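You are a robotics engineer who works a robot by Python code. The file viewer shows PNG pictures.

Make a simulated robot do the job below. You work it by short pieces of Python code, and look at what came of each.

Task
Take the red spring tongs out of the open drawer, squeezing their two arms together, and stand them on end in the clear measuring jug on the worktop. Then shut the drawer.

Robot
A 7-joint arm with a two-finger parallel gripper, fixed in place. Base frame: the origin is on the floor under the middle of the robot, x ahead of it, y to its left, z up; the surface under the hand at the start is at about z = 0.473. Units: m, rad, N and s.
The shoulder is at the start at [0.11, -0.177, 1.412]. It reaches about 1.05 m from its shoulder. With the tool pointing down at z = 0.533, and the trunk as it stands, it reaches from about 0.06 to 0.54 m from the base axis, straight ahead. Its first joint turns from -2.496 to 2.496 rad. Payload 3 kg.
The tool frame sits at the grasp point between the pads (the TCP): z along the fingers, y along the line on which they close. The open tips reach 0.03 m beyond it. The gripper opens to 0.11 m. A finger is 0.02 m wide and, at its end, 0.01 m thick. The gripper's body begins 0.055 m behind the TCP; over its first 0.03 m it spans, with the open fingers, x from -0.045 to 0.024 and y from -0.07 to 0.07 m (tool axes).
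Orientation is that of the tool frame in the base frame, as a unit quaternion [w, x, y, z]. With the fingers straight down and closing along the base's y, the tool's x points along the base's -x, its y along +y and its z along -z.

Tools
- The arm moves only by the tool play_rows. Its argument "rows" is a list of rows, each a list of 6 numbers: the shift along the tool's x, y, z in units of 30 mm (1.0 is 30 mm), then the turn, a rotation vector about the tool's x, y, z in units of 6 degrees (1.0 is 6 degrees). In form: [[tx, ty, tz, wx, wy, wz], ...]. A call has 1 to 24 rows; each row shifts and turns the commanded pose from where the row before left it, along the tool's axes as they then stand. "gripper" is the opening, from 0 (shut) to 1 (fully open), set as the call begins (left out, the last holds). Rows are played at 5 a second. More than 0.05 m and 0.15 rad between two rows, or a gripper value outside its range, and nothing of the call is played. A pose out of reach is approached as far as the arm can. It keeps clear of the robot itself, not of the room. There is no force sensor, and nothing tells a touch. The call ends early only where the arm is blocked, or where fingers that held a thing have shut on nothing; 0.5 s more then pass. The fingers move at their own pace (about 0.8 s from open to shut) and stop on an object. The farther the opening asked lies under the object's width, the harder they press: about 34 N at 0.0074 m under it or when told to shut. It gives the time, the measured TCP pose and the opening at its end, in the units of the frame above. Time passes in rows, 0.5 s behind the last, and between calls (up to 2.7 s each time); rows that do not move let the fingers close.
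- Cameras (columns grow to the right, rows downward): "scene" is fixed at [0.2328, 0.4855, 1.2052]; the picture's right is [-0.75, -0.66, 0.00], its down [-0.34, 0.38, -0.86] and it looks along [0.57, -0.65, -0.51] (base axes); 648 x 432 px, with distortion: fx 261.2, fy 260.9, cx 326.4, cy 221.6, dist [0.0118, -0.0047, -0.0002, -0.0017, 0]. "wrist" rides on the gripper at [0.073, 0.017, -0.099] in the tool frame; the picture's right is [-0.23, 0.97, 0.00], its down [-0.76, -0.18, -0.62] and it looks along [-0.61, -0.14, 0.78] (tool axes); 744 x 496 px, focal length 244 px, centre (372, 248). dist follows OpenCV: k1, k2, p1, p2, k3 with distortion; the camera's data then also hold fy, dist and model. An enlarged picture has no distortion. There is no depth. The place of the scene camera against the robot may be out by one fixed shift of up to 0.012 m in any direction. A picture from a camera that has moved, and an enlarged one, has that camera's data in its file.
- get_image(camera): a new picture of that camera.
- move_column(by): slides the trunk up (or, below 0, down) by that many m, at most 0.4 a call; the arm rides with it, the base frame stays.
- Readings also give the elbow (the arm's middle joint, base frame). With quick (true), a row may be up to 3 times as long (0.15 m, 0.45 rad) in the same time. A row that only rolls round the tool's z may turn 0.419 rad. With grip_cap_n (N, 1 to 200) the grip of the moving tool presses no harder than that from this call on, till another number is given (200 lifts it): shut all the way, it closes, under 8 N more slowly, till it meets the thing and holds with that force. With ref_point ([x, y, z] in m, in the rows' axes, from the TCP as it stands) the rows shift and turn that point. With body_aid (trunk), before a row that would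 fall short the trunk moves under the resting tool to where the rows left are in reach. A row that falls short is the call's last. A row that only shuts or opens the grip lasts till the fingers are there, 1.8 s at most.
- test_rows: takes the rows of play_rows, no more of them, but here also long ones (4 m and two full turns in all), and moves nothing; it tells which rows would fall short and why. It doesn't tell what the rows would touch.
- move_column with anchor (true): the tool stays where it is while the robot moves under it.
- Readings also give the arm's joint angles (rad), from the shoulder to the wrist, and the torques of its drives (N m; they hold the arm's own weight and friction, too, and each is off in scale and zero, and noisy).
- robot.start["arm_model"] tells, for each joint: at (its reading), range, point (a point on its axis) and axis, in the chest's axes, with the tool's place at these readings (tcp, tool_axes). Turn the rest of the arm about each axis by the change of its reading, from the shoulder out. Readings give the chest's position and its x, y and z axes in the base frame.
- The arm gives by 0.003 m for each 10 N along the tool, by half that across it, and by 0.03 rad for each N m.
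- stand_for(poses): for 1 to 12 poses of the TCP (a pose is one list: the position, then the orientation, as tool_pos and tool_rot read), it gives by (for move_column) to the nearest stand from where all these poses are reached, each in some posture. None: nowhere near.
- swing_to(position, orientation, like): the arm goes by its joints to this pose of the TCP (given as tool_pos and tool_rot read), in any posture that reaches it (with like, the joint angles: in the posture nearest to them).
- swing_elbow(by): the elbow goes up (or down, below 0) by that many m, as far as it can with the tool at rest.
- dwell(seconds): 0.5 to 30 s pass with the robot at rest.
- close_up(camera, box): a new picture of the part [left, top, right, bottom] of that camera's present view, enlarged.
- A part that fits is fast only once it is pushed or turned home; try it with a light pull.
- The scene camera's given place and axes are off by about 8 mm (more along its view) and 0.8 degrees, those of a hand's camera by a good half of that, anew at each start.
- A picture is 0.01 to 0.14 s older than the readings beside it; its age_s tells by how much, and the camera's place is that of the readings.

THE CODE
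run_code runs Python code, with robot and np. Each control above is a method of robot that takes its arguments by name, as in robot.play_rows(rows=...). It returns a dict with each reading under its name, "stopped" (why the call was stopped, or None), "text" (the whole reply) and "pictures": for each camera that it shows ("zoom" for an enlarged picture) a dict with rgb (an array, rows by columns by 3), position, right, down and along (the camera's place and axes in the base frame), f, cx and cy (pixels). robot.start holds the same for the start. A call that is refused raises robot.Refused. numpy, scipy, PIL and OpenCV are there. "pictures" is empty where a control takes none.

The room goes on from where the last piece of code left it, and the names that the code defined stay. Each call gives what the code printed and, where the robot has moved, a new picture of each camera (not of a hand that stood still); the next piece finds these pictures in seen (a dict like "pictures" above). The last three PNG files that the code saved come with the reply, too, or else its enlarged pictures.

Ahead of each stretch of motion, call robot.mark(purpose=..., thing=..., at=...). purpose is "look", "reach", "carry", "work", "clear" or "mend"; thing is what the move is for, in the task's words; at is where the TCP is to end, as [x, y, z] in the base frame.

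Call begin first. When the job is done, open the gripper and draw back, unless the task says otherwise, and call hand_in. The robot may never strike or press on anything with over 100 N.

Request:
begin()

```text
The code runs in /workdir/runs/start0.
time_s: 0.0
tool_pos: [0.7625, 0.0489, 1.1612]
tool_rot: [-0.001, 0.001, 1.0, 0.001]
finger_gap: 0.1101
joint angles: [-0.244, 0.632, -0.059, 0.014, 0.04, -0.649, 0.374]
joint torques: [-0.88, 16.05, 0.73, 5.69, 0.06, 0.08, -0.12]
elbow: [0.5563, -0.0341, 1.3826]
trunk travel left (down, up): [-0.718, 0.172]
chest position: [0.0033, -0.0001, 1.3269]
chest axes: [[1.0, 0.0002, -0.0024], [-0.0002, 1.0, 0.0006], [0.0024, -0.0006, 1.0]]
at 0 s; pictures: scene, wrist
```

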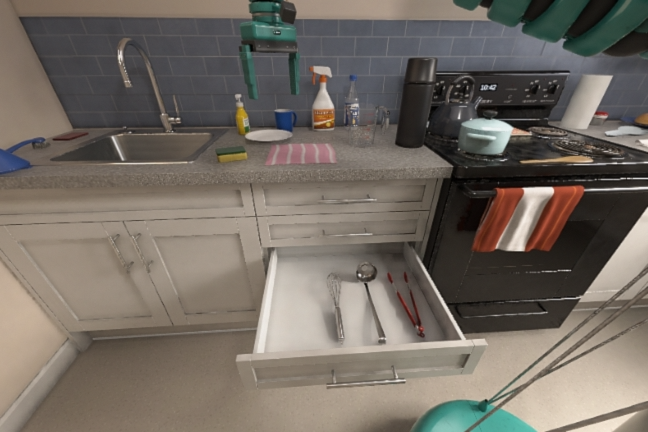

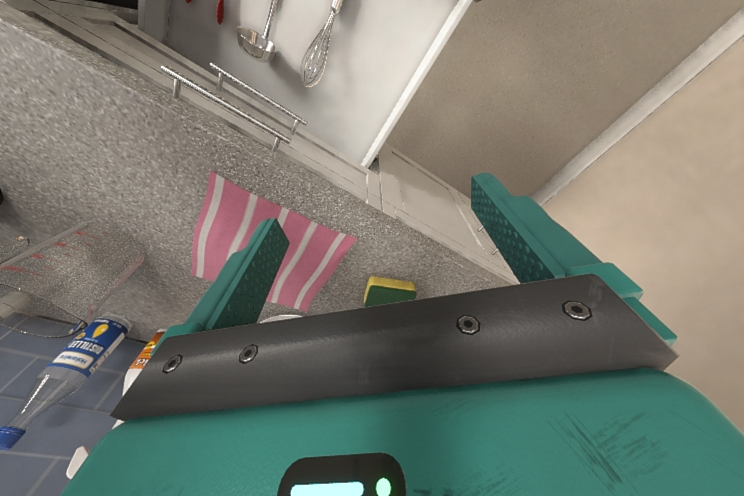

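```python
import json
from PIL import Image
s=robot.start
for k,v in s.items():
    if k=='pictures':
        for c,p in v.items():
            print(c,{kk:(vv if kk!='rgb' else vv.shape) for kk,vv in p.items()})
    else: print(k,v)
z1=robot.close_up(camera='scene',box=[340,250,460,350])
z2=robot.close_up(camera='scene',box=[320,80,440,160])
z3=robot.close_up(camera='scene',box=[220,230,500,400])
for z in (z1,z2,z3):
    print({kk:(vv if kk!='rgb' else vv.shape) for kk,vv in z['pictures']['zoom'].items()})
```

```text
stopped None
text time_s: 0.0
tool_pos: [0.7625, 0.0489, 1.1612]
tool_rot: [-0.001, 0.001, 1.0, 0.001]
finger_gap: 0.1101
joint angles: [-0.244, 0.632, -0.059, 0.014, 0.04, -0.649, 0.374]
joint torques: [-0.88, 16.05, 0.73, 5.69, 0.06, 0.08, -0.12]
elbow: [0.5563, -0.0341, 1.3826]
trunk travel left (down, up): [-0.718, 0.172]
chest position: [0.0033, -0.0001, 1.3269]
chest axes: [[1.0, 0.0002, -0.0024], [-0.0002, 1.0, 0.0006], [0.0024, -0.0006, 1.0]]
time_s 0.0
tool_pos [0.7625, 0.0489, 1.1612]
tool_rot [-0.001, 0.001, 1.0, 0.001]
finger_gap 0.1101
joint angles [-0.244, 0.632, -0.059, 0.014, 0.04, -0.649, 0.374]
joint torques [-0.88, 16.05, 0.73, 5.69, 0.06, 0.08, -0.12]
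elbow [0.5563, -0.0341, 1.3826]
trunk travel left (down, up) [-0.718, 0.172]
chest position [0.0033, -0.0001, 1.3269]
chest axes [[1.0, 0.0002, -0.0024], [-0.0002, 1.0, 0.0006], [0.0024, -0.0006, 1.0]]
scene {'position': array([0.2328, 0.4855, 1.2052]), 'right': array([-0.7496, -0.6619,  0.    ]), 'down': array([-0.3367,  0.3813, -0.8609]), 'along': array([ 0.5699, -0.6453, -0.5087]), 'f': 261.2, 'cx': 326.4, 'cy': 221.6, 'fy': 260.9, 'dist': array([ 0.0118, -0.0047, -0.0002, -0.0017,  0.    ]), 'model': 'radial', 'age_s': 0.073, 'rgb': (432, 648, 3)}
wrist {'position': array([0.6884, 0.0647, 1.2602]), 'right': array([ 2.270e-01,  9.739e-01, -2.000e-04]), 'down': array([ 0.7623, -0.1776,  0.6225]), 'along': array([ 0.6062, -0.1414, -0.7826]), 'f': 244.5, 'cx': 372.0, 'cy': 248.0, 'age_s': 0.046, 'rgb': (496, 744, 3)}
arm_model {'at': [-0.24435, 0.63111, -0.05986, 0.01414, 0.04084, -0.64874, 0.37298], 'range': [[-2.46091, 2.46091], [-0.41888, 0.64577], [-0.62832, 0.62832], [-0.29671, 0.64577], [-2.86234, 2.86234], [-0.68068, 0.68068], [-3.00197, 3.00197]], 'point': [[0.1066, -0.1763, 0.0855], [0.2045, -0.1521, -0.0717], [0.3232, -0.1184, -0.0302], [0.5518, -0.0293, 0.0576], [0.6082, -0.0072, 0.0816], [0.7546, 0.0501, 0.0343], [0.7548, 0.0501, -0.0257]], 'axis': [[0.0024, -0.0006, -1.0], [0.7255, -2.9109, 0.0036], [0.6197, 0.1521, -1.8955], [1.4002, -3.7436, 0.1573], [0.8651, 0.3391, 0.3695], [1.0932, -2.7937, 0.0044], [0.0035, -0.0002, -1.0]], 'slides': [False, False, False, False, False, False, False], 'tcp': [0.7553, 0.05, -0.1607], 'tool_axes': [[-1.0, 0.0, -0.0035], [0.0, 1.0, -0.0002], [0.0035, -0.0002, -1.0]]}
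{'position': array([0.2328, 0.4855, 1.2052]), 'right': array([-0.7496, -0.6619,  0.    ]), 'down': array([-0.3367,  0.3813, -0.8609]), 'along': array([ 0.5699, -0.6453, -0.5087]), 'f': 1140.9, 'cx': 2.5, 'cy': -124.3, 'age_s': 0.073, 'rgb': (436, 648, 3)}
{'position': array([0.2328, 0.4855, 1.2052]), 'right': array([-0.7496, -0.6619,  0.    ]), 'down': array([-0.3367,  0.3813, -0.8609]), 'along': array([ 0.5699, -0.6453, -0.5087]), 'f': 1411.0, 'cx': 34.4, 'cy': 766.2, 'age_s': 0.073, 'rgb': (436, 648, 3)}
{'position': array([0.2328, 0.4855, 1.2052]), 'right': array([-0.7496, -0.6619,  0.    ]), 'down': array([-0.3367,  0.3813, -0.8609]), 'along': array([ 0.5699, -0.6453, -0.5087]), 'f': 605.6, 'cx': 245.7, 'cy': 2.1, 'age_s': 0.073, 'rgb': (436, 648, 3)}
at 0 s; pictures: 002_zoom.png, 003_zoom.png, 004_zoom.png
```

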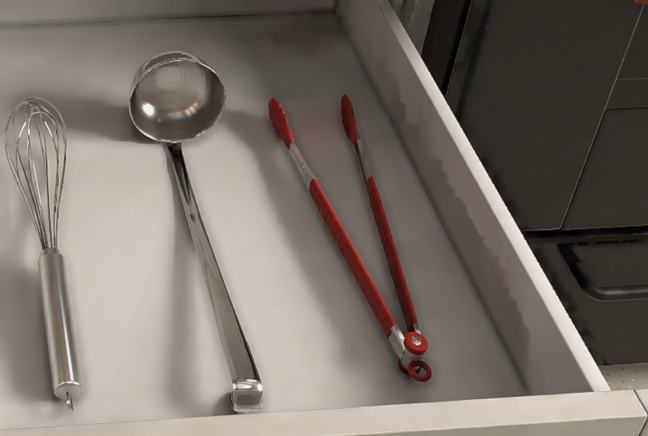

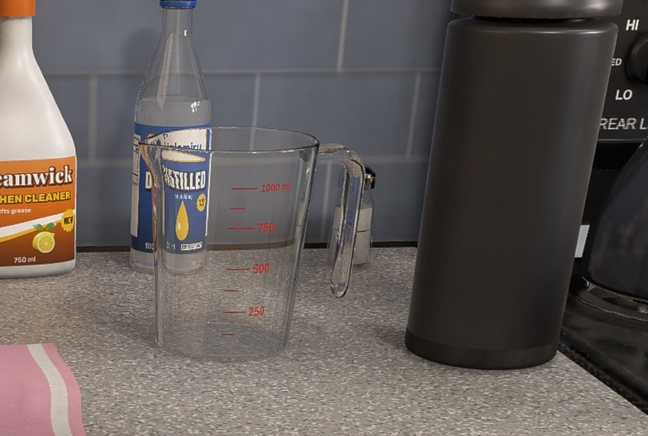

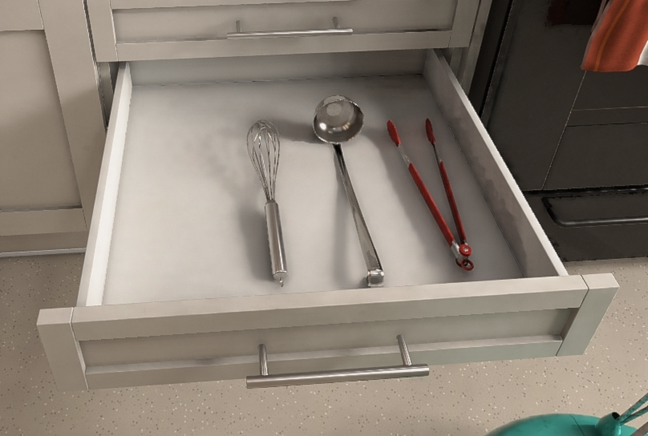

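```python
import cv2
from scipy.spatial.transform import Rotation as Rot
def ray(cam,u,v):
    fx=cam['f']; fy=cam.get('fy',fx)
    if 'dist' in cam:
        K=np.array([[fx,0,cam['cx']],[0,fy,cam['cy']],[0,0,1.]])
        x,y=cv2.undistortPoints(np.array([[[u,v]]],float),K,np.array(cam['dist'],float))[0,0]
    else:
        x=(u-cam['cx'])/fx; y=(v-cam['cy'])/fy
    d=np.array(cam['along'])+x*np.array(cam['right'])+y*np.array(cam['down'])
    return np.array(cam['position'],float),d/np.linalg.norm(d)
def onz(cam,u,v,z):
    o,d=ray(cam,u,v); return o+d*(z-o[2])/d[2]
def tri(*obs):
    A=np.zeros((3,3));b=np.zeros(3);rs=[]
    for cam,u,v in obs:
        o,d=ray(cam,u,v);M=np.eye(3)-np.outer(d,d);A+=M;b+=M@o;rs.append((o,M))
    p=np.linalg.solve(A,b)
    return p,[float(np.linalg.norm(M@(p-o))) for o,M in rs]
def proj(cam,p):
    q=np.array(p)-cam['position']
    x=q@cam['right']/(q@cam['along']);y=q@cam['down']/(q@cam['along'])
    if 'dist' in cam:
        k1,k2,p1,p2,k3=cam['dist'];r2=x*x+y*y;f=1+k1*r2+k2*r2*r2
        x,y=x*f+2*p1*x*y+p2*(r2+2*x*x),y*f+p1*(r2+2*y*y)+2*p2*x*y
    return np.array([cam['cx']+cam['f']*x,cam['cy']+cam.get('fy',cam['f'])*y])
np.set_printoptions(precision=4,suppress=True)
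Z1,Z2,Z3=[z['pictures']['zoom'] for z in (z1,z2,z3)]
S0=s['pictures']['scene'];W0=s['pictures']['wrist']
def cu(cam,box): return robot.close_up(camera=cam,box=box)['pictures']['zoom']
WA=cu('wrist',[150,0,390,160])
WB=cu('wrist',[0,200,210,340])
SA=cu('scene',[290,170,410,250])
```

```text
at 0 s; pictures: 005_zoom.png, 006_zoom.png, 007_zoom.png
```

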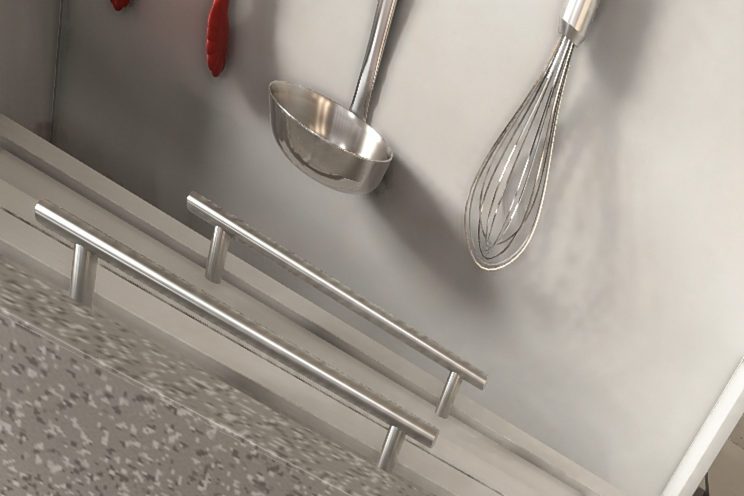

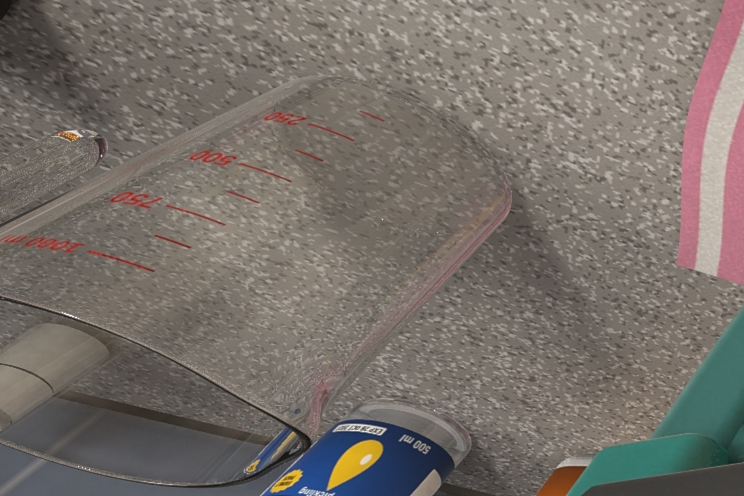

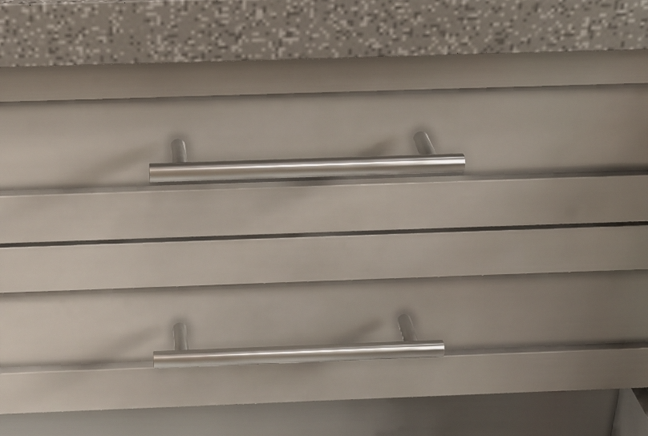

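```python
print('h1 L',tri((SA,150,173),(WA,435,437)))
print('h1 R',tri((SA,465,164),(WA,39,211)))
print('h2 L',tri((SA,154,359),(WA,484,381)))
print('h2 R',tri((SA,444,349),(WA,191,201)))
print('tip L',tri((Z1,273,98),(WA,215,76)))
print('tip R',tri((Z1,345,95),(WA,117,11)))
print('whisk',tri((Z1,30,98),(WA,487,270)))
print('whisk neck',tri((Z1,50,252),(WA,572,35)))
print('1000 L',tri((Z2,232,188),(WB,154,271)))
print('1000 R',tri((Z2,258,188),(WB,89,251)))
print('250 L',tri((Z2,223,313),(WB,354,140)))
print('250 R',tri((Z2,246,313),(WB,308,123)))
print('spout',tri((Z2,139,143),(WB,308,441)))
print('cloth',tri((S0,336,162),(W0,213,171)),tri((S0,265,164),(W0,356,237)),tri((S0,330,144),(W0,192,274)))
```

```text
h1 L (array([ 0.7753, -0.0943,  0.8157]), [0.006242968775743192, 0.006242968775743415])
h1 R (array([ 0.6373, -0.2346,  0.8158]), [0.003536914758741935, 0.0035369147587418137])
h2 L (array([ 0.7754, -0.0961,  0.6751]), [0.007059381832603708, 0.007059381832603631])
h2 R (array([ 0.6378, -0.2351,  0.675 ]), [0.0040396068819405, 0.004039606881940393])
tip L (array([ 0.5628, -0.2551,  0.5194]), [0.0024045179258078138, 0.0024045179258077687])
tip R (array([ 0.5173, -0.302 ,  0.5185]), [0.002058418033224816, 0.002058418033224772])
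whisk (array([ 0.7182, -0.1065,  0.5268]), [0.0038751131497195917, 0.003875113149719721])
whisk neck (array([0.6023, 0.0046, 0.5147]), [0.005162672722117541, 0.005162672722117369])
1000 L (array([ 0.7992, -0.354 ,  1.0585]), [0.0004286767506441221, 0.00042867675064378597])
1000 R (array([ 0.7876, -0.3671,  1.0579]), [0.0008312478424803198, 0.0008312478424801676])
250 L (array([ 0.8045, -0.3638,  0.976 ]), [0.001534080513138243, 0.0015340805131380047])
250 R (array([ 0.7935, -0.3755,  0.9755]), [0.0011460553593071099, 0.0011460553593071801])
spout (array([ 0.8628, -0.335 ,  1.0834]), [0.0005404057779058942, 0.0005404057779059004])
cloth (array([ 0.7626, -0.168 ,  0.9382]), [0.004083179431184862, 0.004083179431184758]) (array([ 0.9213, -0.0082,  0.9325]), [0.00979922113488704, 0.009799221134887076]) (array([ 0.9213, -0.3214,  0.9416]), [0.0037648932408005102, 0.0037648932408007123])
at 0 s; pictures: none, as the robot has not moved
```

```python
SG=cu('scene',[190,0,355,110])
SG2=cu('scene',[220,40,328,112])
WG=cu('wrist',[200,130,620,410])
```

```text
at 0 s; pictures: 008_zoom.png, 009_zoom.png, 010_zoom.png
```

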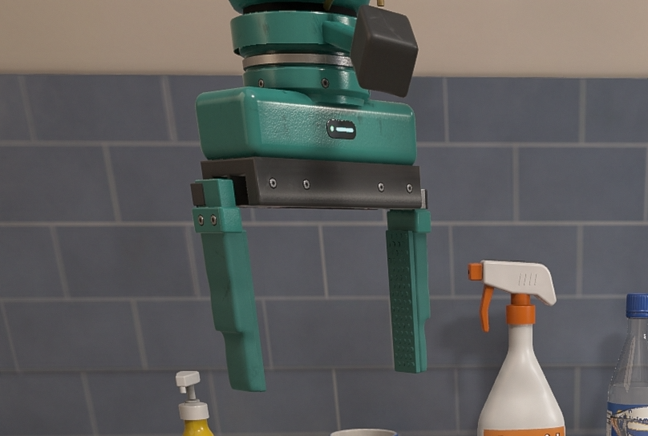

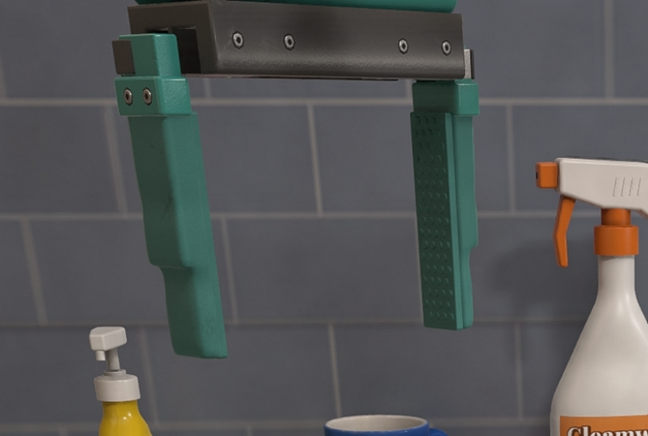

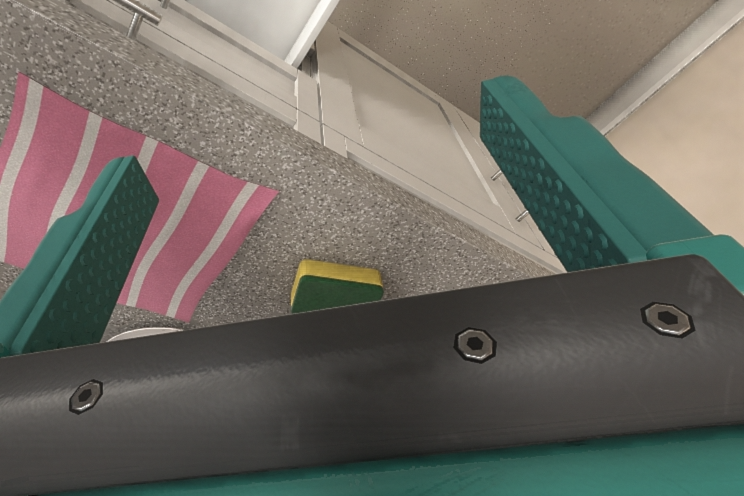

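```python
from scipy.optimize import least_squares
lsd=cv2.createLineSegmentDetector()
def camR(c): 
    R=np.array([c['right'],c['down'],c['along']],float).T
    U,_,Vt=np.linalg.svd(R);return U@Vt
def segs(pics,minlen=60):
    out=[]
    for c in pics:
        g=cv2.cvtColor(np.ascontiguousarray(c['rgb']).astype(np.uint8),cv2.COLOR_RGB2GRAY)
        L=lsd.detect(g)[0]
        if L is None: continue
        for x1,y1,x2,y2 in L.reshape(-1,4):
            l=np.hypot(x2-x1,y2-y1)
            if l<minlen: continue
            if max(y1,y2)<4 or min(y1,y2)>g.shape[0]-5 or max(x1,x2)<4 or min(x1,x2)>g.shape[1]-5: continue
            a=np.array([(x1-c['cx'])/c['f'],(y1-c['cy'])/c['f'],1]);b=np.array([(x2-c['cx'])/c['f'],(y2-c['cy'])/c['f'],1])
            n=np.cross(a,b);n/=np.linalg.norm(n)
            out.append((*n,l))
    return np.array(out)
def tiles(cam,W,H,n=3):
    return [cu(cam,[int(W*i/n),int(H*j/n),int(W*(i+1)/n),int(H*(j+1)/n)]) for j in range(n) for i in range(n)]
ST=tiles('scene',648,432);WT=tiles('wrist',744,496)
Ss=segs(ST);Ws=segs(WT[:7])
def manh(N,R0,yaw0):
    Rm=Rot.from_euler('z',yaw0).as_matrix()
    x=np.zeros(3)
    for th in (0.04,0.02,0.01,0.006):
        def d(x): return (N[:,:3]@(Rot.from_rotvec(x).as_matrix()@R0).T)@Rm
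        D=np.abs(d(x));k=D.argmin(1);m=D.min(1)<th
        f=lambda x:(d(x)[np.arange(len(N)),k]*N[:,3])[m]
        r=least_squares(f,x,loss='soft_l1',f_scale=0.2);x=r.x
    return x,[int(((k==i)&m).sum()) for i in range(3)],np.std(r.fun)
print(len(Ss),len(Ws))
xs=manh(Ss,camR(S0),np.radians(45.4));xw=manh(Ws,camR(W0),np.radians(45.4))
print(np.degrees(xs[0]),xs[1:]);print(np.degrees(xw[0]),xw[1:])
big=np.vstack([np.hstack([ST[j*3+i]['rgb'][:432,:648] for i in range(3)]) for j in range(3)])
Image.fromarray(big.astype(np.uint8)).save('big.png')
```

```text
342 163
[0.9714 0.7604 0.1163] ([161, 22, 55], np.float64(0.2852503484976652))
[ 0.344  -0.1418  0.5611] ([54, 18, 27], np.float64(0.3371975619393801))
at 0 s; pictures: big.png
```

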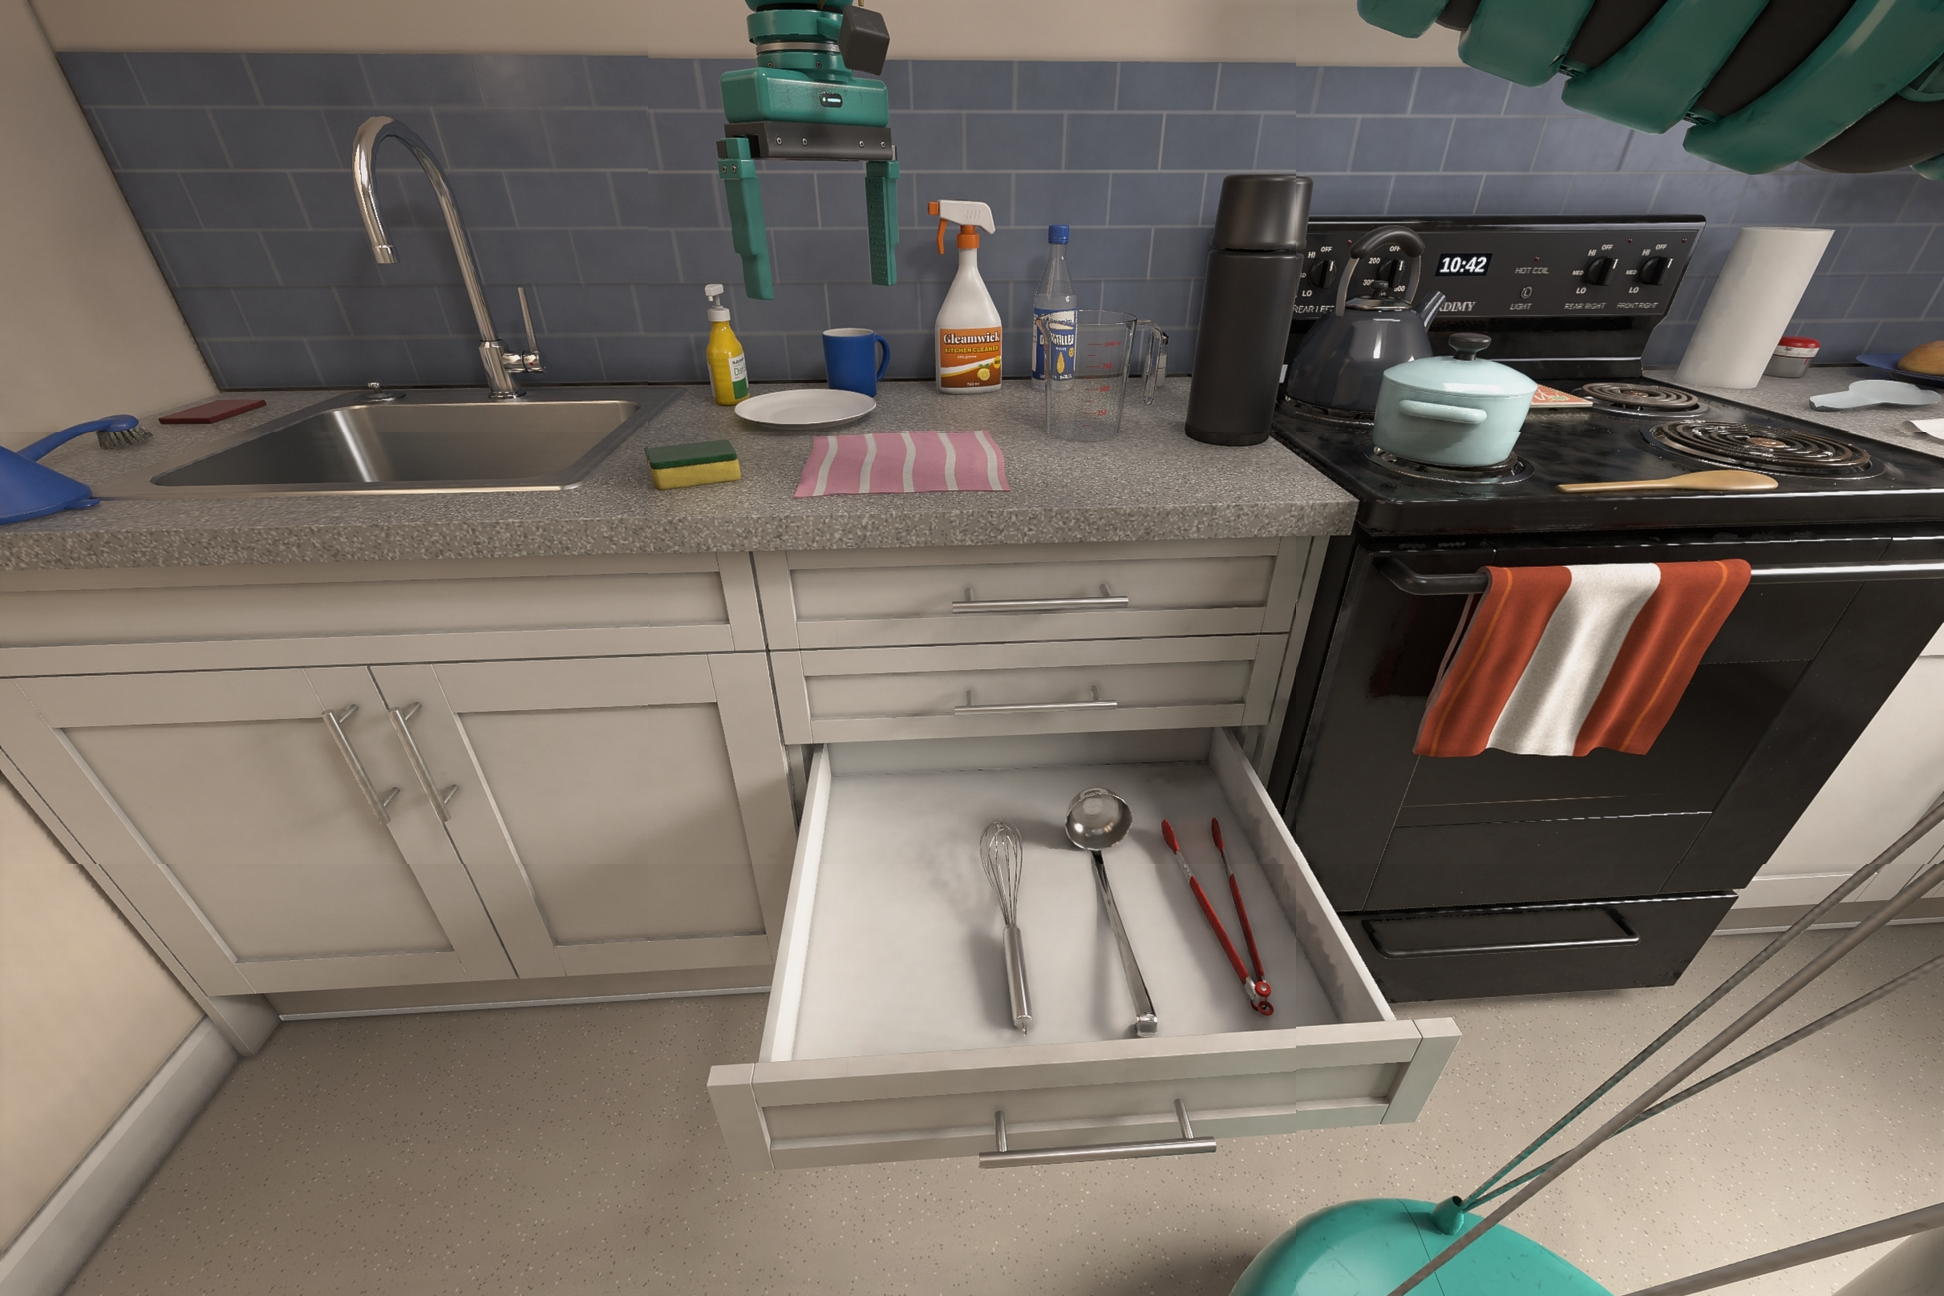

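```python
def q2R(q): return Rot.from_quat([q[1],q[2],q[3],q[0]]).as_matrix()
def R2q(R):
    q=Rot.from_matrix(R).as_quat();return [float(q[3]),float(q[0]),float(q[1]),float(q[2])]
def is_scene(c): return np.allclose(c['position'],S0['position'],atol=1e-3)
CAL=np.zeros(13);CAL[12]=np.radians(45.4)
def fix(c,cal=None):
    cal=CAL if cal is None else cal
    R=camR(c);o=dict(c)
    if is_scene(c):
        R2=Rot.from_rotvec(cal[0:3]).as_matrix()@R;o['position']=np.array(c['position'])+cal[3:6]
    else:
        R2=R@Rot.from_rotvec(cal[6:9]).as_matrix();o['position']=np.array(c['position'])+R@cal[9:12]
    o['right'],o['down'],o['along']=R2.T
    return o
P0=np.array(s['tool_pos']);R0=q2R(s['tool_rot'])
tp=lambda v:P0+R0@np.array(v)
known=[(WG,135,156,tp([.01,-.055,.03]),0.0007),(WG,159,200,tp([-.01,-.055,.03]),0.0007),(WG,482,81,tp([.01,.055,.03]),0.0007),(WG,480,137,tp([-.01,.055,.03]),0.0007),
 (SG2,425,327,tp([-.01,-.055,.03]),0.0015),(SG2,457,329,tp([.01,-.055,.03]),0.0015),(SG2,227,356,tp([.01,.055,.03]),0.0015)]
pts={'h1L':[(SA,150,173),(WA,435,437)],'h1R':[(SA,465,164),(WA,39,211)],'h2L':[(SA,154,359),(WA,484,381)],'h2R':[(SA,444,349),(WA,191,201)],
'tipL':[(Z1,273,98),(WA,215,76)],'tipR':[(Z1,345,95),(WA,117,11)],'m1000L':[(Z2,232,188),(WB,154,271)],'m1000R':[(Z2,258,188),(WB,89,251)],
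'm250L':[(Z2,223,313),(WB,354,140)],'m250R':[(Z2,246,313),(WB,308,123)],'spout':[(Z2,139,143),(WB,308,441)],
's1':[(SG2,238,39),(WG,667,319)],'s2':[(SG2,289,42),(WG,475,345)],'s3':[(SG2,403,46),(WG,86,396)]}
def BA(verbose=True):
    global CAL
    Rm=Rot.from_euler('z',np.radians(45.4)).as_matrix()
    sel=[]
    for N,c,x in ((Ss,S0,xs[0]),(Ws,W0,xw[0])):
        D=np.abs((N[:,:3]@(Rot.from_rotvec(x).as_matrix()@camR(c)).T)@Rm);m=D.min(1)<0.006
        sel.append((N[m],c,D.argmin(1)[m]))
    def f(cal):
        r=[cal[0:3]/0.012,cal[3:6]/0.01,cal[6:9]/0.007,cal[9:12]/0.004]
        Rm=Rot.from_euler('z',cal[12]).as_matrix()
        for N,c,k in sel:
            r.append(((N[:,:3]@camR(fix(c,cal)).T)@Rm)[np.arange(len(N)),k]*N[:,3]/0.6)
        for c,u,v,p,sg in known:
            o,d=ray(fix(c,cal),u,v);r.append(np.cross(d,p-o)/sg)
        for k,ob in pts.items():
            ob2=[(fix(c,cal),u,v) for c,u,v in ob];p,_=tri(*ob2)
            for c,u,v in ob2:
                o,d=ray(c,u,v);r.append(np.cross(d,p-o)/0.001)
        return np.concatenate(r)
    r=least_squares(f,CAL,loss='soft_l1',f_scale=1.5,x_scale=0.01);CAL=r.x
    PT={}
    for k,ob in pts.items():
        PT[k],e=tri(*[(fix(c),u,v) for c,u,v in ob])
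        if verbose: print(k,PT[k],room(PT[k]),np.round(e,4))
    if verbose:
        print(np.degrees(CAL[0:3]),CAL[3:6],np.degrees(CAL[6:9]),CAL[9:12],np.degrees(CAL[12]))
        for c,u,v,p,sg in known: print(proj(fix(c),p)-[u,v],end=' ')
    return PT
def room(p): return Rot.from_euler('z',CAL[12]).as_matrix().T@np.array(p)   # u along the front (to the left), n out of the cabinet, z
def base(p): return Rot.from_euler('z',CAL[12]).as_matrix()@np.array(p)
PT=BA()
```

```text
h1L [ 0.7786 -0.1012  0.7968] [ 0.4802 -0.6212  0.7968] [0.0003 0.0003]
h1R [ 0.6388 -0.2443  0.7948] [ 0.2801 -0.6239  0.7948] [0.0005 0.0005]
h2L [ 0.7783 -0.1017  0.6554] [ 0.4796 -0.6213  0.6554] [0.0009 0.0009]
h2R [ 0.6391 -0.2433  0.6526] [ 0.2811 -0.6234  0.6526] [0. 0.]
tipL [ 0.5627 -0.262   0.4955] [ 0.2138 -0.5827  0.4955] [0.0018 0.0018]
tipR [ 0.5164 -0.3097  0.4938] [ 0.1473 -0.5839  0.4938] [0.0016 0.0016]
m1000L [ 0.8144 -0.3913  1.0311] [ 0.3008 -0.852   1.0311] [0. 0.]
m1000R [ 0.8015 -0.4036  1.0309] [ 0.283  -0.8516  1.0309] [0.0001 0.0001]
m250L [ 0.8177 -0.3962  0.9463] [ 0.2997 -0.8578  0.9463] [0.0004 0.0004]
m250R [ 0.8058 -0.4078  0.946 ] [ 0.2831 -0.8576  0.946 ] [0.0003 0.0003]
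spout [ 0.8886 -0.383   1.0537] [ 0.3592 -0.8985  1.0537] [0.0002 0.0002]
s1 [0.7398 0.0945 1.2243] [ 0.5908 -0.4551  1.2243] [0.0001 0.0001]
s2 [0.7399 0.074  1.2241] [ 0.5764 -0.4698  1.2241] [0. 0.]
s3 [0.7397 0.0239 1.2241] [ 0.541  -0.5051  1.2241] [0.0001 0.0001]
[ 0.9684  0.7403 -0.3877] [ 0.0096 -0.0155 -0.0022] [-0.0126  0.26    0.1524] [ 0.0006 -0.0008  0.0076] 44.88976779958043
[-0.2502 -2.4294] [1.8035 0.7244] [-1.2225 -0.698 ] [-0.6757  2.0085] [-1.8491 -1.653 ] [ 0.0861 -0.0986] [ 2.733  -0.6163]
at 0 s; pictures: none, as the robot has not moved
```

```python
def rz(c,u,v,z): return room(onz(fix(c),u,v,z))
def rn(c,u,v,n):
    o,d=ray(fix(c),u,v);o=room(o);d=room(d);return o+d*(n-o[1])/d[1]
def ru(c,u,v,uu):
    o,d=ray(fix(c),u,v);o=room(o);d=room(d);return o+d*(uu-o[0])/d[0]
for nm,u,v,z in [('tipL',273,98,.488),('tipR',345,95,.488),('rivet top',416,341,.502),('ring',420,371,.488),('red L start',313,182,.495),('red R start',371,178,.495),('ladle end',247,392,.50),('floor RB',335,12,.473),('floor RF',528,392,.473)]:
    print(nm,rz(Z1,u,v,z))
print('handle3',ru(Z3,247,383,.48),ru(Z3,429,371,.281))
for z in (.51,.52,.53): print(z,rz(Z3,247,383,z),rz(Z3,429,371,z))
print('drawer2 bottom',rn(Z3,96,62,-.655),rn(Z3,468,46,-.655))
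for z in (.58,.59):print('front top',rz(Z3,40,309,z),rz(Z3,37,325,z),rz(Z3,611,273,z),rz(Z3,619,287,z))
for z in (.56,.57):print('side top',rz(Z3,558,275,z),rz(Z3,567,274,z),rz(Z3,433,50,z))
for z in (.90,.91):
  print('jug base',rz(Z2,156,345,z),rz(Z2,286,345,z),rz(Z2,222,364,z))
  print('flask',rz(Z2,405,340,z),rz(Z2,557,350,z),rz(Z2,487,369,z))
  print('worktop edge',rz(S0,300,169.5,z))
print('rim',rz(Z2,319,141,1.055),rz(Z2,240,153,1.055),rz(Z2,235,127,1.055),rn(Z2,319,141,-.905))
print('flask top',rn(S0,423,59,-.87))
SJ=cu('scene',[316,90,424,162])
SJ2=cu('scene',[335,98,407,150])
STG=cu('scene',[380,296,452,344])
```

```text
tipL [ 0.2088 -0.5914  0.488 ]
tipR [ 0.1426 -0.5908  0.488 ]
rivet top [ 0.1803 -0.327   0.502 ]
ring [ 0.1801 -0.3131  0.488 ]
red L start [ 0.2056 -0.4837  0.495 ]
red R start [ 0.1566 -0.4847  0.495 ]
ladle end [ 0.308  -0.2976  0.5   ]
floor RB [ 0.1058 -0.7272  0.473 ]
floor RF [ 0.1039 -0.3019  0.473 ]
handle3 [ 0.48   -0.1815  0.4984] [ 0.281  -0.1743  0.511 ]
0.51 [ 0.4804 -0.1759  0.51  ] [ 0.2807 -0.1748  0.51  ]
0.52 [ 0.4807 -0.171   0.52  ] [ 0.2839 -0.1699  0.52  ]
0.53 [ 0.481  -0.1662  0.53  ] [ 0.2871 -0.1651  0.53  ]
drawer2 bottom [ 0.6986 -0.655   0.5893] [ 0.067  -0.655   0.5905]
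front top [ 0.6996 -0.2316  0.58  ] [ 0.6988 -0.2139  0.58  ] [ 0.0631 -0.2311  0.58  ] [ 0.0642 -0.214   0.58  ]
front top [ 0.6964 -0.2253  0.59  ] [ 0.6957 -0.2079  0.59  ] [ 0.0702 -0.2248  0.59  ] [ 0.0712 -0.208   0.59  ]
side top [ 0.1121 -0.2454  0.56  ] [ 0.101  -0.2459  0.56  ] [ 0.1122 -0.6881  0.56  ]
side top [ 0.1182 -0.2391  0.57  ] [ 0.1072 -0.2396  0.57  ] [ 0.1182 -0.6748  0.57  ]
jug base [ 0.3339 -0.9462  0.9   ] [ 0.232  -0.9388  0.9   ] [ 0.2916 -0.8905  0.9   ]
flask [ 0.1347 -0.9463  0.9   ] [ 0.0255 -0.9096  0.9   ] [ 0.097  -0.8634  0.9   ]
worktop edge [ 0.5351 -0.6523  0.9   ]
jug base [ 0.3395 -0.9096  0.91  ] [ 0.241  -0.9025  0.91  ] [ 0.2986 -0.8558  0.91  ]
flask [ 0.1469 -0.9098  0.91  ] [ 0.0413 -0.8743  0.91  ] [ 0.1104 -0.8295  0.91  ]
worktop edge [ 0.5341 -0.6255  0.91  ]
rim [ 0.2346 -0.8877  1.055 ] [ 0.2995 -0.8395  1.055 ] [ 0.28   -0.9603  1.055 ] [ 0.2301 -0.905   1.0526]
flask top [ 0.1021 -0.87    1.2032]
at 0 s; pictures: 029_zoom.png, 030_zoom.png, 031_zoom.png
```

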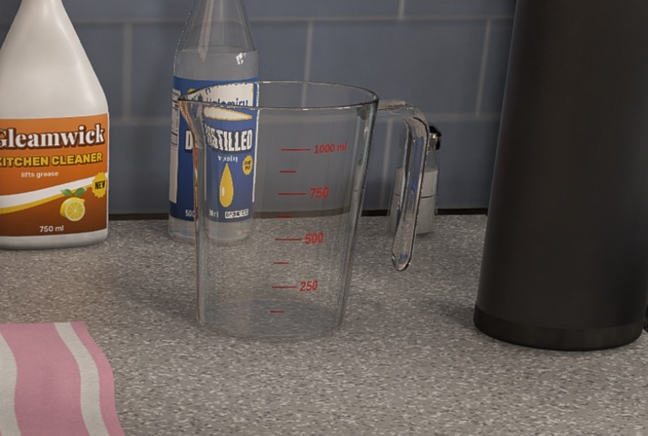

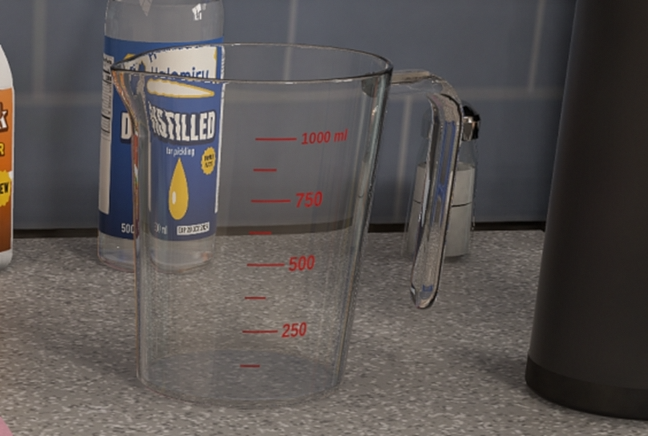

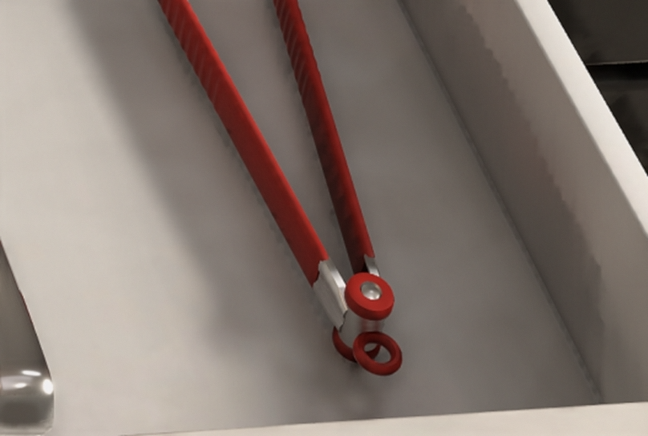

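```python
AM=s['arm_model'];q0=np.array(AM['at']);RG=np.array(AM['range']);AP=np.array(AM['point']);AX=np.array(AM['axis'])
CH0=np.array(s['chest position']);CR=np.array(s['chest axes']).T
def fk(q,dz=0):
    R=np.eye(3);t=np.zeros(3);js=[]
    for i in range(7):
        js.append(R@AP[i]+t)
        Ri=Rot.from_rotvec(AX[i]*(q[i]-q0[i])).as_matrix()
        t=t+R@(AP[i]-Ri@AP[i]);R=R@Ri
    c=CH0+[0,0,dz]
    return c+CR@(R@np.array(AM['tcp'])+t),CR@R@np.array(AM['tool_axes']).T,np.array([c+CR@j for j in js])
GN=np.linalg.norm(AX,axis=1)
def ik(p,R,qi,dz=0,w=0.01):
    def f(q):
        P,Q,_=fk(q,dz);return np.r_[(P-p)*3,Rot.from_matrix(Q@R.T).as_rotvec(),w*GN*(q-qi)]
    r=least_squares(f,np.clip(qi,RG[:,0]+1e-3,RG[:,1]-1e-3),bounds=(RG[:,0],RG[:,1]))
    return r.x,np.linalg.norm(r.fun[:3])/3,np.linalg.norm(r.fun[3:6])
def toolR(z,x):   # room axes -> base rotation
    z=np.array(z,float);z/=np.linalg.norm(z);x=np.array(x,float);x-=z*(x@z);x/=np.linalg.norm(x)
    return np.array([base(x),base(np.cross(z,x)),base(z)]).T
def mkrows(poses,P,R):
    rows=[]
    for p,Q in poses:
        rows.append([*map(float,R.T@(p-P)/0.03),*map(float,Rot.from_matrix(R.T@Q).as_rotvec()/np.radians(6))]);P,R=p,Q
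    return rows
print(fk(q0)[0])
for n_,t in ((-.40,0),(-.40,15),(-.50,0)):
    t=np.radians(t);R=toolR([0,-np.sin(t),-np.cos(t)],[0,1,0]);p=base([.178,n_,.506])
    for dz in (0,-.05):
        q,e,er=ik(p,R,q0,dz);print(n_,t,dz,q,round(e,4),'elbow',room(fk(q,dz)[2][3]))
    print(robot.test_rows(rows=mkrows([(p+[0,0,.12],R),(p,R)],P0,R0))['text'])
qg=ik(base([.178,-.40,.506]),toolR([0,-.26,-.966],[0,1,0]),q0)[0]
for yaw in (0,15,25,35,45):
  for pit in (15,30):
    y=np.radians(yaw);t=np.radians(pit)
    R=toolR([np.sin(y)*np.cos(t),-np.cos(y)*np.cos(t),-np.sin(t)],[0,0,1])
    for z in (1.28,1.11):
        q,e,er=ik(base([.29,-.908,z]),R,np.r_[0.3,.4,0,.1,0,-.2,2.8]);print('A',yaw,pit,z,q,round(e,4),round(er,3),room(fk(q)[2][3]))
print('bottle',rz(Z2,170,274,.908),'spray',rz(Z2,20,279,.908),'shaker',rz(Z2,355,266,.908))
```

```text
[0.7582 0.0501 1.1644]
-0.4 0.0 0 [-0.1465  0.1736  0.0562 -0.013   0.2121 -0.1603  0.6891] 0.0001 elbow [ 0.1787 -0.4009  0.92  ]
-0.4 0.0 -0.05 [-0.0497  0.2356  0.024  -0.1263  0.1796 -0.0685  0.6301] 0.0001 elbow [ 0.2138 -0.449   0.9114]
would fall short: row 1, 2 (row 1: joint 3, 6 at its end (1 is at the shoulder); short by 0.529 m and 0.611 rad; another posture of the arm reaches the last pose; with body_aid the robot looks for a place from which the rows are in reach)
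-0.4 0.2617993877991494 0 [-0.7255  0.1256  0.1655  0.0159  0.1235 -0.1386  1.2825] 0.0001 elbow [ 0.1927 -0.2975  0.9066]
-0.4 0.2617993877991494 -0.05 [-0.5099  0.209   0.1522 -0.127   0.3123 -0.0097  0.8176] 0.0001 elbow [ 0.2486 -0.3625  0.9013]
would fall short: row 1, 2 (row 1: joint 3, 6 at its end (1 is at the shoulder); short by 0.544 m and 0.663 rad; another posture of the arm reaches the last pose; with body_aid the robot looks for a place from which the rows are in reach)
-0.5 0.0 0 [ 0.1584  0.1474 -0.0036  0.124  -0.008  -0.3111  0.6369] 0.0067 elbow [ 0.1186 -0.4199  0.904 ]
-0.5 0.0 -0.05 [ 0.0605  0.2448  0.0617 -0.0576  0.1863 -0.1719  0.4815] 0.0001 elbow [ 0.1751 -0.4943  0.9199]
would fall short: row 1, 2 (row 1: joint 3, 6 at its end (1 is at the shoulder); short by 0.504 m and 0.593 rad; another posture of the arm reaches the last pose; with body_aid the robot looks for a place from which the rows are in reach)
A 0 15 1.28 [-0.6039  0.6237  0.605   0.1039 -0.1862 -0.2521  3.002 ] 0.0274 0.14 [ 0.2167 -0.4942  1.3257]
A 0 15 1.11 [-0.0659  0.5726  0.3249 -0.1515  0.7644  0.1089  2.3715] 0.0001 0.0 [ 0.1791 -0.6036  1.3096]
A 0 30 1.28 [-0.5241  0.6309  0.5473  0.1337 -0.24   -0.3872  3.002 ] 0.0348 0.158 [ 0.2194 -0.5087  1.3389]
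A 0 30 1.11 [ 0.1797  0.5945  0.1728 -0.2045  1.2409  0.0948  1.9871] 0.0001 0.001 [ 0.1504 -0.6335  1.3393]
A 15 15 1.28 [-0.5404  0.6009  0.5965  0.119   0.074  -0.2818  2.8539] 0.0001 0.0 [ 0.2061 -0.5108  1.312 ]
A 15 15 1.11 [-0.52    0.424   0.6178  0.1075  0.4386 -0.1943  3.002 ] 0.0001 0.0 [ 0.1882 -0.5168  1.1964]
A 15 30 1.28 [-0.4072  0.6458  0.4791  0.0925 -0.1726 -0.3653  2.965 ] 0.0001 0.0 [ 0.2113 -0.5295  1.3601]
A 15 30 1.11 [-0.2791  0.5919  0.4442 -0.0473 -0.0362 -0.1565  3.0002] 0.0001 0.0 [ 0.1971 -0.5636  1.32  ]
A 25 15 1.28 [-0.4416  0.5163  0.6283  0.2008  0.5044 -0.3771  2.8043] 0.0002 0.0 [ 0.165  -0.5368  1.2556]
A 25 15 1.11 [-0.3979  0.3429  0.6244  0.2015  0.7592 -0.2663  3.002 ] 0.0002 0.0 [ 0.1266 -0.5354  1.1497]
A 25 30 1.28 [-0.3802  0.6458  0.5186  0.0983  0.0756 -0.3896  2.7033] 0.0001 0.0 [ 0.1832 -0.5403  1.354 ]
A 25 30 1.11 [-0.4006  0.5053  0.5945  0.067   0.536  -0.2909  2.5941] 0.0001 0.0 [ 0.1686 -0.5457  1.2478]
A 35 15 1.28 [ 0.954   0.4372 -0.4845  0.3455 -0.2228 -0.4867  3.002 ] 0.0001 0.0 [ 0.1078 -0.6042  1.1889]
A 35 15 1.11 [ 0.5295  0.3141 -0.0896  0.4307  0.1745 -0.4636  2.9528] 0.0001 0.0 [ 0.1084 -0.5925  1.0319]
A 35 30 1.28 [-0.3115  0.6458  0.5272  0.0898  0.2827 -0.416   2.4893] 0.0001 0.0 [ 0.1552 -0.5556  1.3526]
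A 35 30 1.11 [-0.2618  0.4021  0.574   0.1988  0.8176 -0.3999  2.7493] 0.0002 0.0 [ 0.1179 -0.5667  1.1754]
A 45 15 1.28 [ 1.1803  0.4958 -0.5311  0.2384  0.102  -0.3952  3.002 ] 0.0001 0.0 [ 0.0306 -0.6212  1.2388]
A 45 15 1.11 [ 1.2392  0.4553 -0.5338  0.0818  0.2442 -0.1774  2.7095] 0.0001 0.0 [ 0.0087 -0.6208  1.2081]
A 45 30 1.28 [ 0.7901  0.4892 -0.2532  0.3358  0.2251 -0.5994  3.002 ] 0.0005 0.003 [ 0.0825 -0.6602  1.2233]
A 45 30 1.11 [ 1.1015  0.553  -0.457   0.0126  0.3289 -0.217   2.8433] 0.0001 0.0 [ 0.0336 -0.6368  1.2856]
bottle [ 0.2927 -1.15    0.908 ] spray [ 0.4295 -1.1406  0.908 ] shaker [ 0.1172 -1.1693  0.908 ]
at 0 s; pictures: scene, wrist
```

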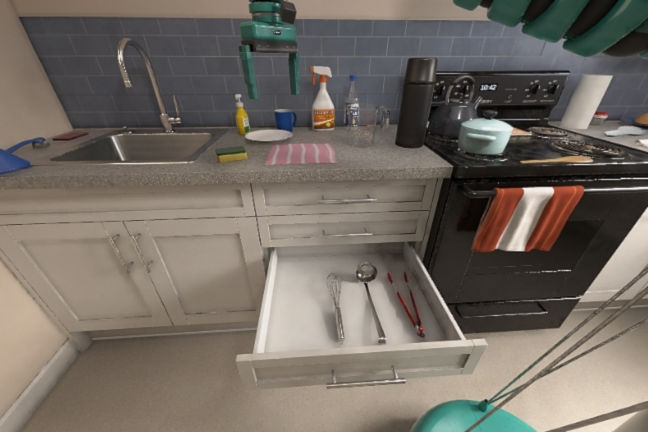

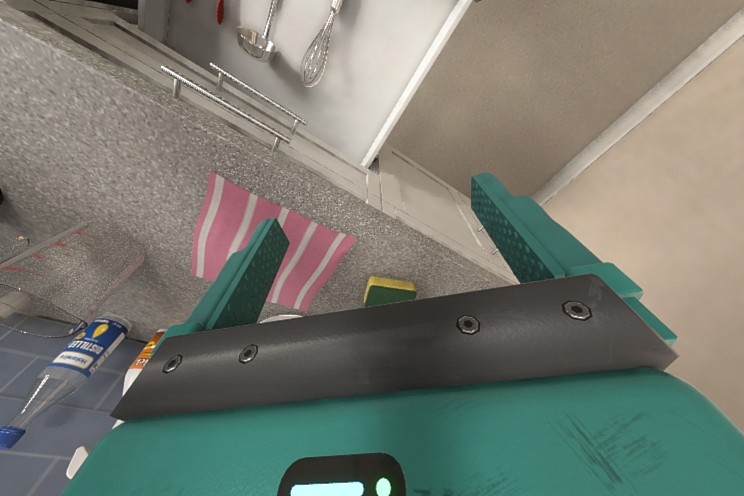

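```python
from scipy.interpolate import CubicSpline,PchipInterpolator
def Rr(yaw,pitch,roll):
    # pitch: 0 = fingers down, 90 = level toward the wall; yaw about vertical (+ = to the left); roll about tool z. roll 0: camera on the robot's side / below
    return Rot.from_euler('z',yaw,degrees=True).as_matrix()@toolR([0,-np.sin(np.radians(pitch)),-np.cos(np.radians(pitch))],[0,np.cos(np.radians(pitch)),-np.sin(np.radians(pitch))])@Rot.from_euler('z',roll,degrees=True).as_matrix()
Rg=Rr(0,0,0)
qpre=ik(base([.178,-.40,.60]),Rg,np.array([0.1,.1,0,.2,0,-.3,.8]))[0];print(qpre)
way=[]
for a in np.linspace(0,1,7)[1:]:
    p,R,J=fk(q0+(qpre-q0)*a);way.append((p,R));print(room(p),room(R[:,2]),room(J[3]))
print(robot.test_rows(rows=mkrows(way+[(base([.178,-.40,.506]),Rg)],P0,R0))['text'])
print(robot.test_rows(rows=mkrows(way+[(base([.178,-.50,.60]),Rg),(base([.178,-.50,.506]),Rg)],P0,R0))['text'])
def sim(poses,q,dz=0):
    for p,R in poses:
        q,e,er=ik(p,R,q,dz);J=fk(q,dz)[2];print(room(p),q,round(e,4),round(er,3),'el',room(J[3]),'wr',room(J[5]))
    return q
for yaw in (20,30,40):
  for sg in (1,-1):
    A=[(base([.178,-.40,.506]),Rg),(base([.178,-.40,.65]),Rg),(base([.27,-.40,.8]),Rr(yaw*.5,20,sg*30)),(base([.36,-.44,1.0]),Rr(yaw,45,sg*80)),(base([.38,-.58,1.2]),Rr(yaw,65,sg*130)),(base([.33,-.78,1.28]),Rr(yaw,80,sg*170)),(base([.29,-.89,1.28]),Rr(yaw,85,sg*180)),(base([.29,-.92,1.11]),Rr(yaw,78,sg*180))]
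    print('A',yaw,sg,robot.test_rows(rows=mkrows(way+A,P0,R0))['text'])
    if yaw==30 and sg==1: sim(A,qpre)
C=[(base([.178,-.50,.506]),Rg),(base([.178,-.49,.65]),Rg),(base([.27,-.47,.8]),Rr(10,20,0)),(base([.36,-.5,1.0]),Rr(25,45,0)),(base([.38,-.62,1.2]),Rr(25,65,0)),(base([.33,-.78,1.28]),Rr(25,85,0)),(base([.29,-.89,1.28]),Rr(25,90,0)),(base([.29,-.89,1.11]),Rr(25,90,0))]
print('C',robot.test_rows(rows=mkrows(way+C,P0,R0))['text']);sim(C,qpre)
```

```text
[ 0.0122 -0.0133 -0.042   0.4427 -0.0851 -0.5768  0.7583]
[ 0.5774 -0.5367  1.0343] [ 0.0111  0.0152 -0.9998] [ 0.3809 -0.4437  1.2603]
[ 0.546  -0.5538  0.9033] [ 0.0202  0.0263 -0.9995] [ 0.3546 -0.4525  1.1368]
[ 0.4822 -0.5477  0.7842] [ 0.0258  0.0306 -0.9992] [ 0.2984 -0.4358  1.0253]
[ 0.393  -0.5178  0.6883] [ 0.0254  0.0271 -0.9993] [ 0.2199 -0.3937  0.9374]
[ 0.288  -0.4668  0.6248] [ 0.0171  0.0163 -0.9997] [ 0.1287 -0.3294  0.882 ]
[ 0.178  -0.4     0.5999] [ 0. -0. -1.] [ 0.0353 -0.2494  0.865 ]
would fall short: row 1 (row 1: the arm can't take that pose from this posture; short by 0.022 m and 0.017 rad; another posture of the arm reaches the last pose; with body_aid the robot looks for a place from which the rows are in reach)
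would fall short: row 1 (row 1: the arm can't take that pose from this posture; short by 0.022 m and 0.017 rad; another posture of the arm reaches the last pose; with body_aid the robot looks for a place from which the rows are in reach)
A 20 1 would fall short: row 1, 14 (row 1: the arm can't take that pose from this posture; short by 0.022 m and 0.017 rad; another posture of the arm reaches the last pose; with body_aid the robot looks for a place from which the rows are in reach)
A 20 -1 would fall short: row 1 (row 1: the arm can't take that pose from this posture; short by 0.022 m and 0.017 rad; another posture of the arm reaches the last pose; with body_aid the robot looks for a place from which the rows are in reach)
A 30 1 would fall short: row 1, 11 (row 1: the arm can't take that pose from this posture; short by 0.022 m and 0.017 rad; another posture of the arm reaches the last pose; with body_aid the robot looks for a place from which the rows are in reach)
[ 0.178 -0.4    0.506] [ 0.005   0.0433 -0.0242  0.2644 -0.0517 -0.396   0.8081] 0.0002 0.0 el [ 0.0756 -0.3022  0.8683] wr [ 0.178  -0.4     0.7012]
[ 0.178 -0.4    0.65 ] [-0.0064 -0.0219 -0.0412  0.5075 -0.0891 -0.6542  0.7543] 0.0001 0.0 el [ 0.0287 -0.2411  0.8653] wr [ 0.1781 -0.4     0.8449]
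[ 0.27 -0.4   0.8 ] [-0.3132  0.0564 -0.2883  0.6026 -0.9785 -0.6807  0.6817] 0.0001 0.0 el [ 0.1665 -0.1473  0.912 ] wr [ 0.2528 -0.3356  0.9831]
[ 0.36 -0.44  1.  ] [-0.2931  0.2522 -0.6037  0.6458 -1.6235 -0.5266  0.7794] 0.0003 0.0 el [ 0.2972 -0.1057  1.0965] wr [ 0.2914 -0.3207  1.1379]
[ 0.38 -0.58  1.2 ] [-0.0515  0.4044 -0.5524  0.6145 -1.5306 -0.5899  1.4868] 0.0001 0.0 el [ 0.3602 -0.2499  1.1733] wr [ 0.2916 -0.427   1.2824]
[ 0.33 -0.78  1.28] [ 0.5253  0.3763 -0.5114  0.5232 -0.7356 -0.5685  2.5   ] 0.0001 0.0 el [ 0.261  -0.4756  1.146 ] wr [ 0.2339 -0.6136  1.3139]
[ 0.29 -0.89  1.28] [ 0.7527  0.3832 -0.4135  0.4355 -0.3072 -0.4832  2.8866] 0.0001 0.0 el [ 0.1623 -0.5783  1.1344] wr [ 0.1928 -0.7217  1.297 ]
[ 0.29 -0.92  1.11] [ 0.7429  0.3075 -0.3287  0.3844 -0.1556 -0.3905  2.8445] 0.0 0.0 el [ 0.133  -0.5671  1.056 ] wr [ 0.1946 -0.7548  1.1506]
A 30 -1 would fall short: row 1, 14 (row 1: the arm can't take that pose from this posture; short by 0.022 m and 0.017 rad; another posture of the arm reaches the last pose; with body_aid the robot looks for a place from which the rows are in reach)
A 40 1 would fall short: row 1, 10, 11, 12, 13, 14 (row 1: the arm can't take that pose from this posture; short by 0.022 m and 0.017 rad; another posture of the arm reaches the last pose; with body_aid the robot looks for a place from which the rows are in reach)
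A 40 -1 would fall short: row 1, 10, 11, 13, 14 (row 1: the arm can't take that pose from this posture; short by 0.022 m and 0.017 rad; another posture of the arm reaches the last pose; with body_aid the robot looks for a place from which the rows are in reach)
C would fall short: row 1 (row 1: the arm can't take that pose from this posture; short by 0.022 m and 0.017 rad; another posture of the arm reaches the last pose; with body_aid the robot looks for a place from which the rows are in reach)
[ 0.178 -0.5    0.506] [ 0.1627  0.1442 -0.0058  0.1305 -0.0129 -0.3166  0.6371] 0.0067 0.005 el [ 0.1167 -0.4172  0.9023] wr [ 0.1757 -0.4968  0.707 ]
[ 0.178 -0.49   0.65 ] [ 0.158   0.0346 -0.0217  0.4629 -0.0466 -0.6518  0.6164] 0.0001 0.0 el [ 0.0521 -0.3123  0.8669] wr [ 0.1781 -0.49    0.8449]
[ 0.27 -0.47  0.8 ] [-0.1226  0.0787 -0.2697  0.5734 -0.8976 -0.6807  0.1674] 0.0001 0.0 el [ 0.187  -0.2098  0.912 ] wr [ 0.2585 -0.4043  0.9831]
[ 0.36 -0.5   1.  ] [-0.373   0.2452 -0.2815  0.6358 -1.3319 -0.6807 -0.4207] 0.0001 0.0 el [ 0.3221 -0.2072  0.9985] wr [ 0.3018 -0.375   1.1378]
[ 0.38 -0.62  1.2 ] [-0.1758  0.3878 -0.2651  0.6063 -1.2362 -0.6807 -0.5944] 0.0 0.0 el [ 0.3828 -0.336   1.1191] wr [ 0.3054 -0.4598  1.2824]
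[ 0.33 -0.78  1.28] [ 0.2962  0.3728 -0.2962  0.5595 -0.6133 -0.5839 -0.3653] 0.0001 0.0 el [ 0.2807 -0.4977  1.1082] wr [ 0.248  -0.6039  1.297 ]
[ 0.29 -0.89  1.28] [ 0.5433  0.3744 -0.2537  0.4715 -0.2689 -0.4784 -0.1825] 0.0 0.0 el [ 0.183  -0.5841  1.1048] wr [ 0.2076 -0.7132  1.28  ]
[ 0.29 -0.89  1.11] [ 0.5295  0.2658 -0.1994  0.4461 -0.1291 -0.3415 -0.2091] 0.0 0.0 el [ 0.1493 -0.533   1.    ] wr [ 0.2076 -0.7132  1.11  ]
at 0 s; pictures: scene, wrist
```

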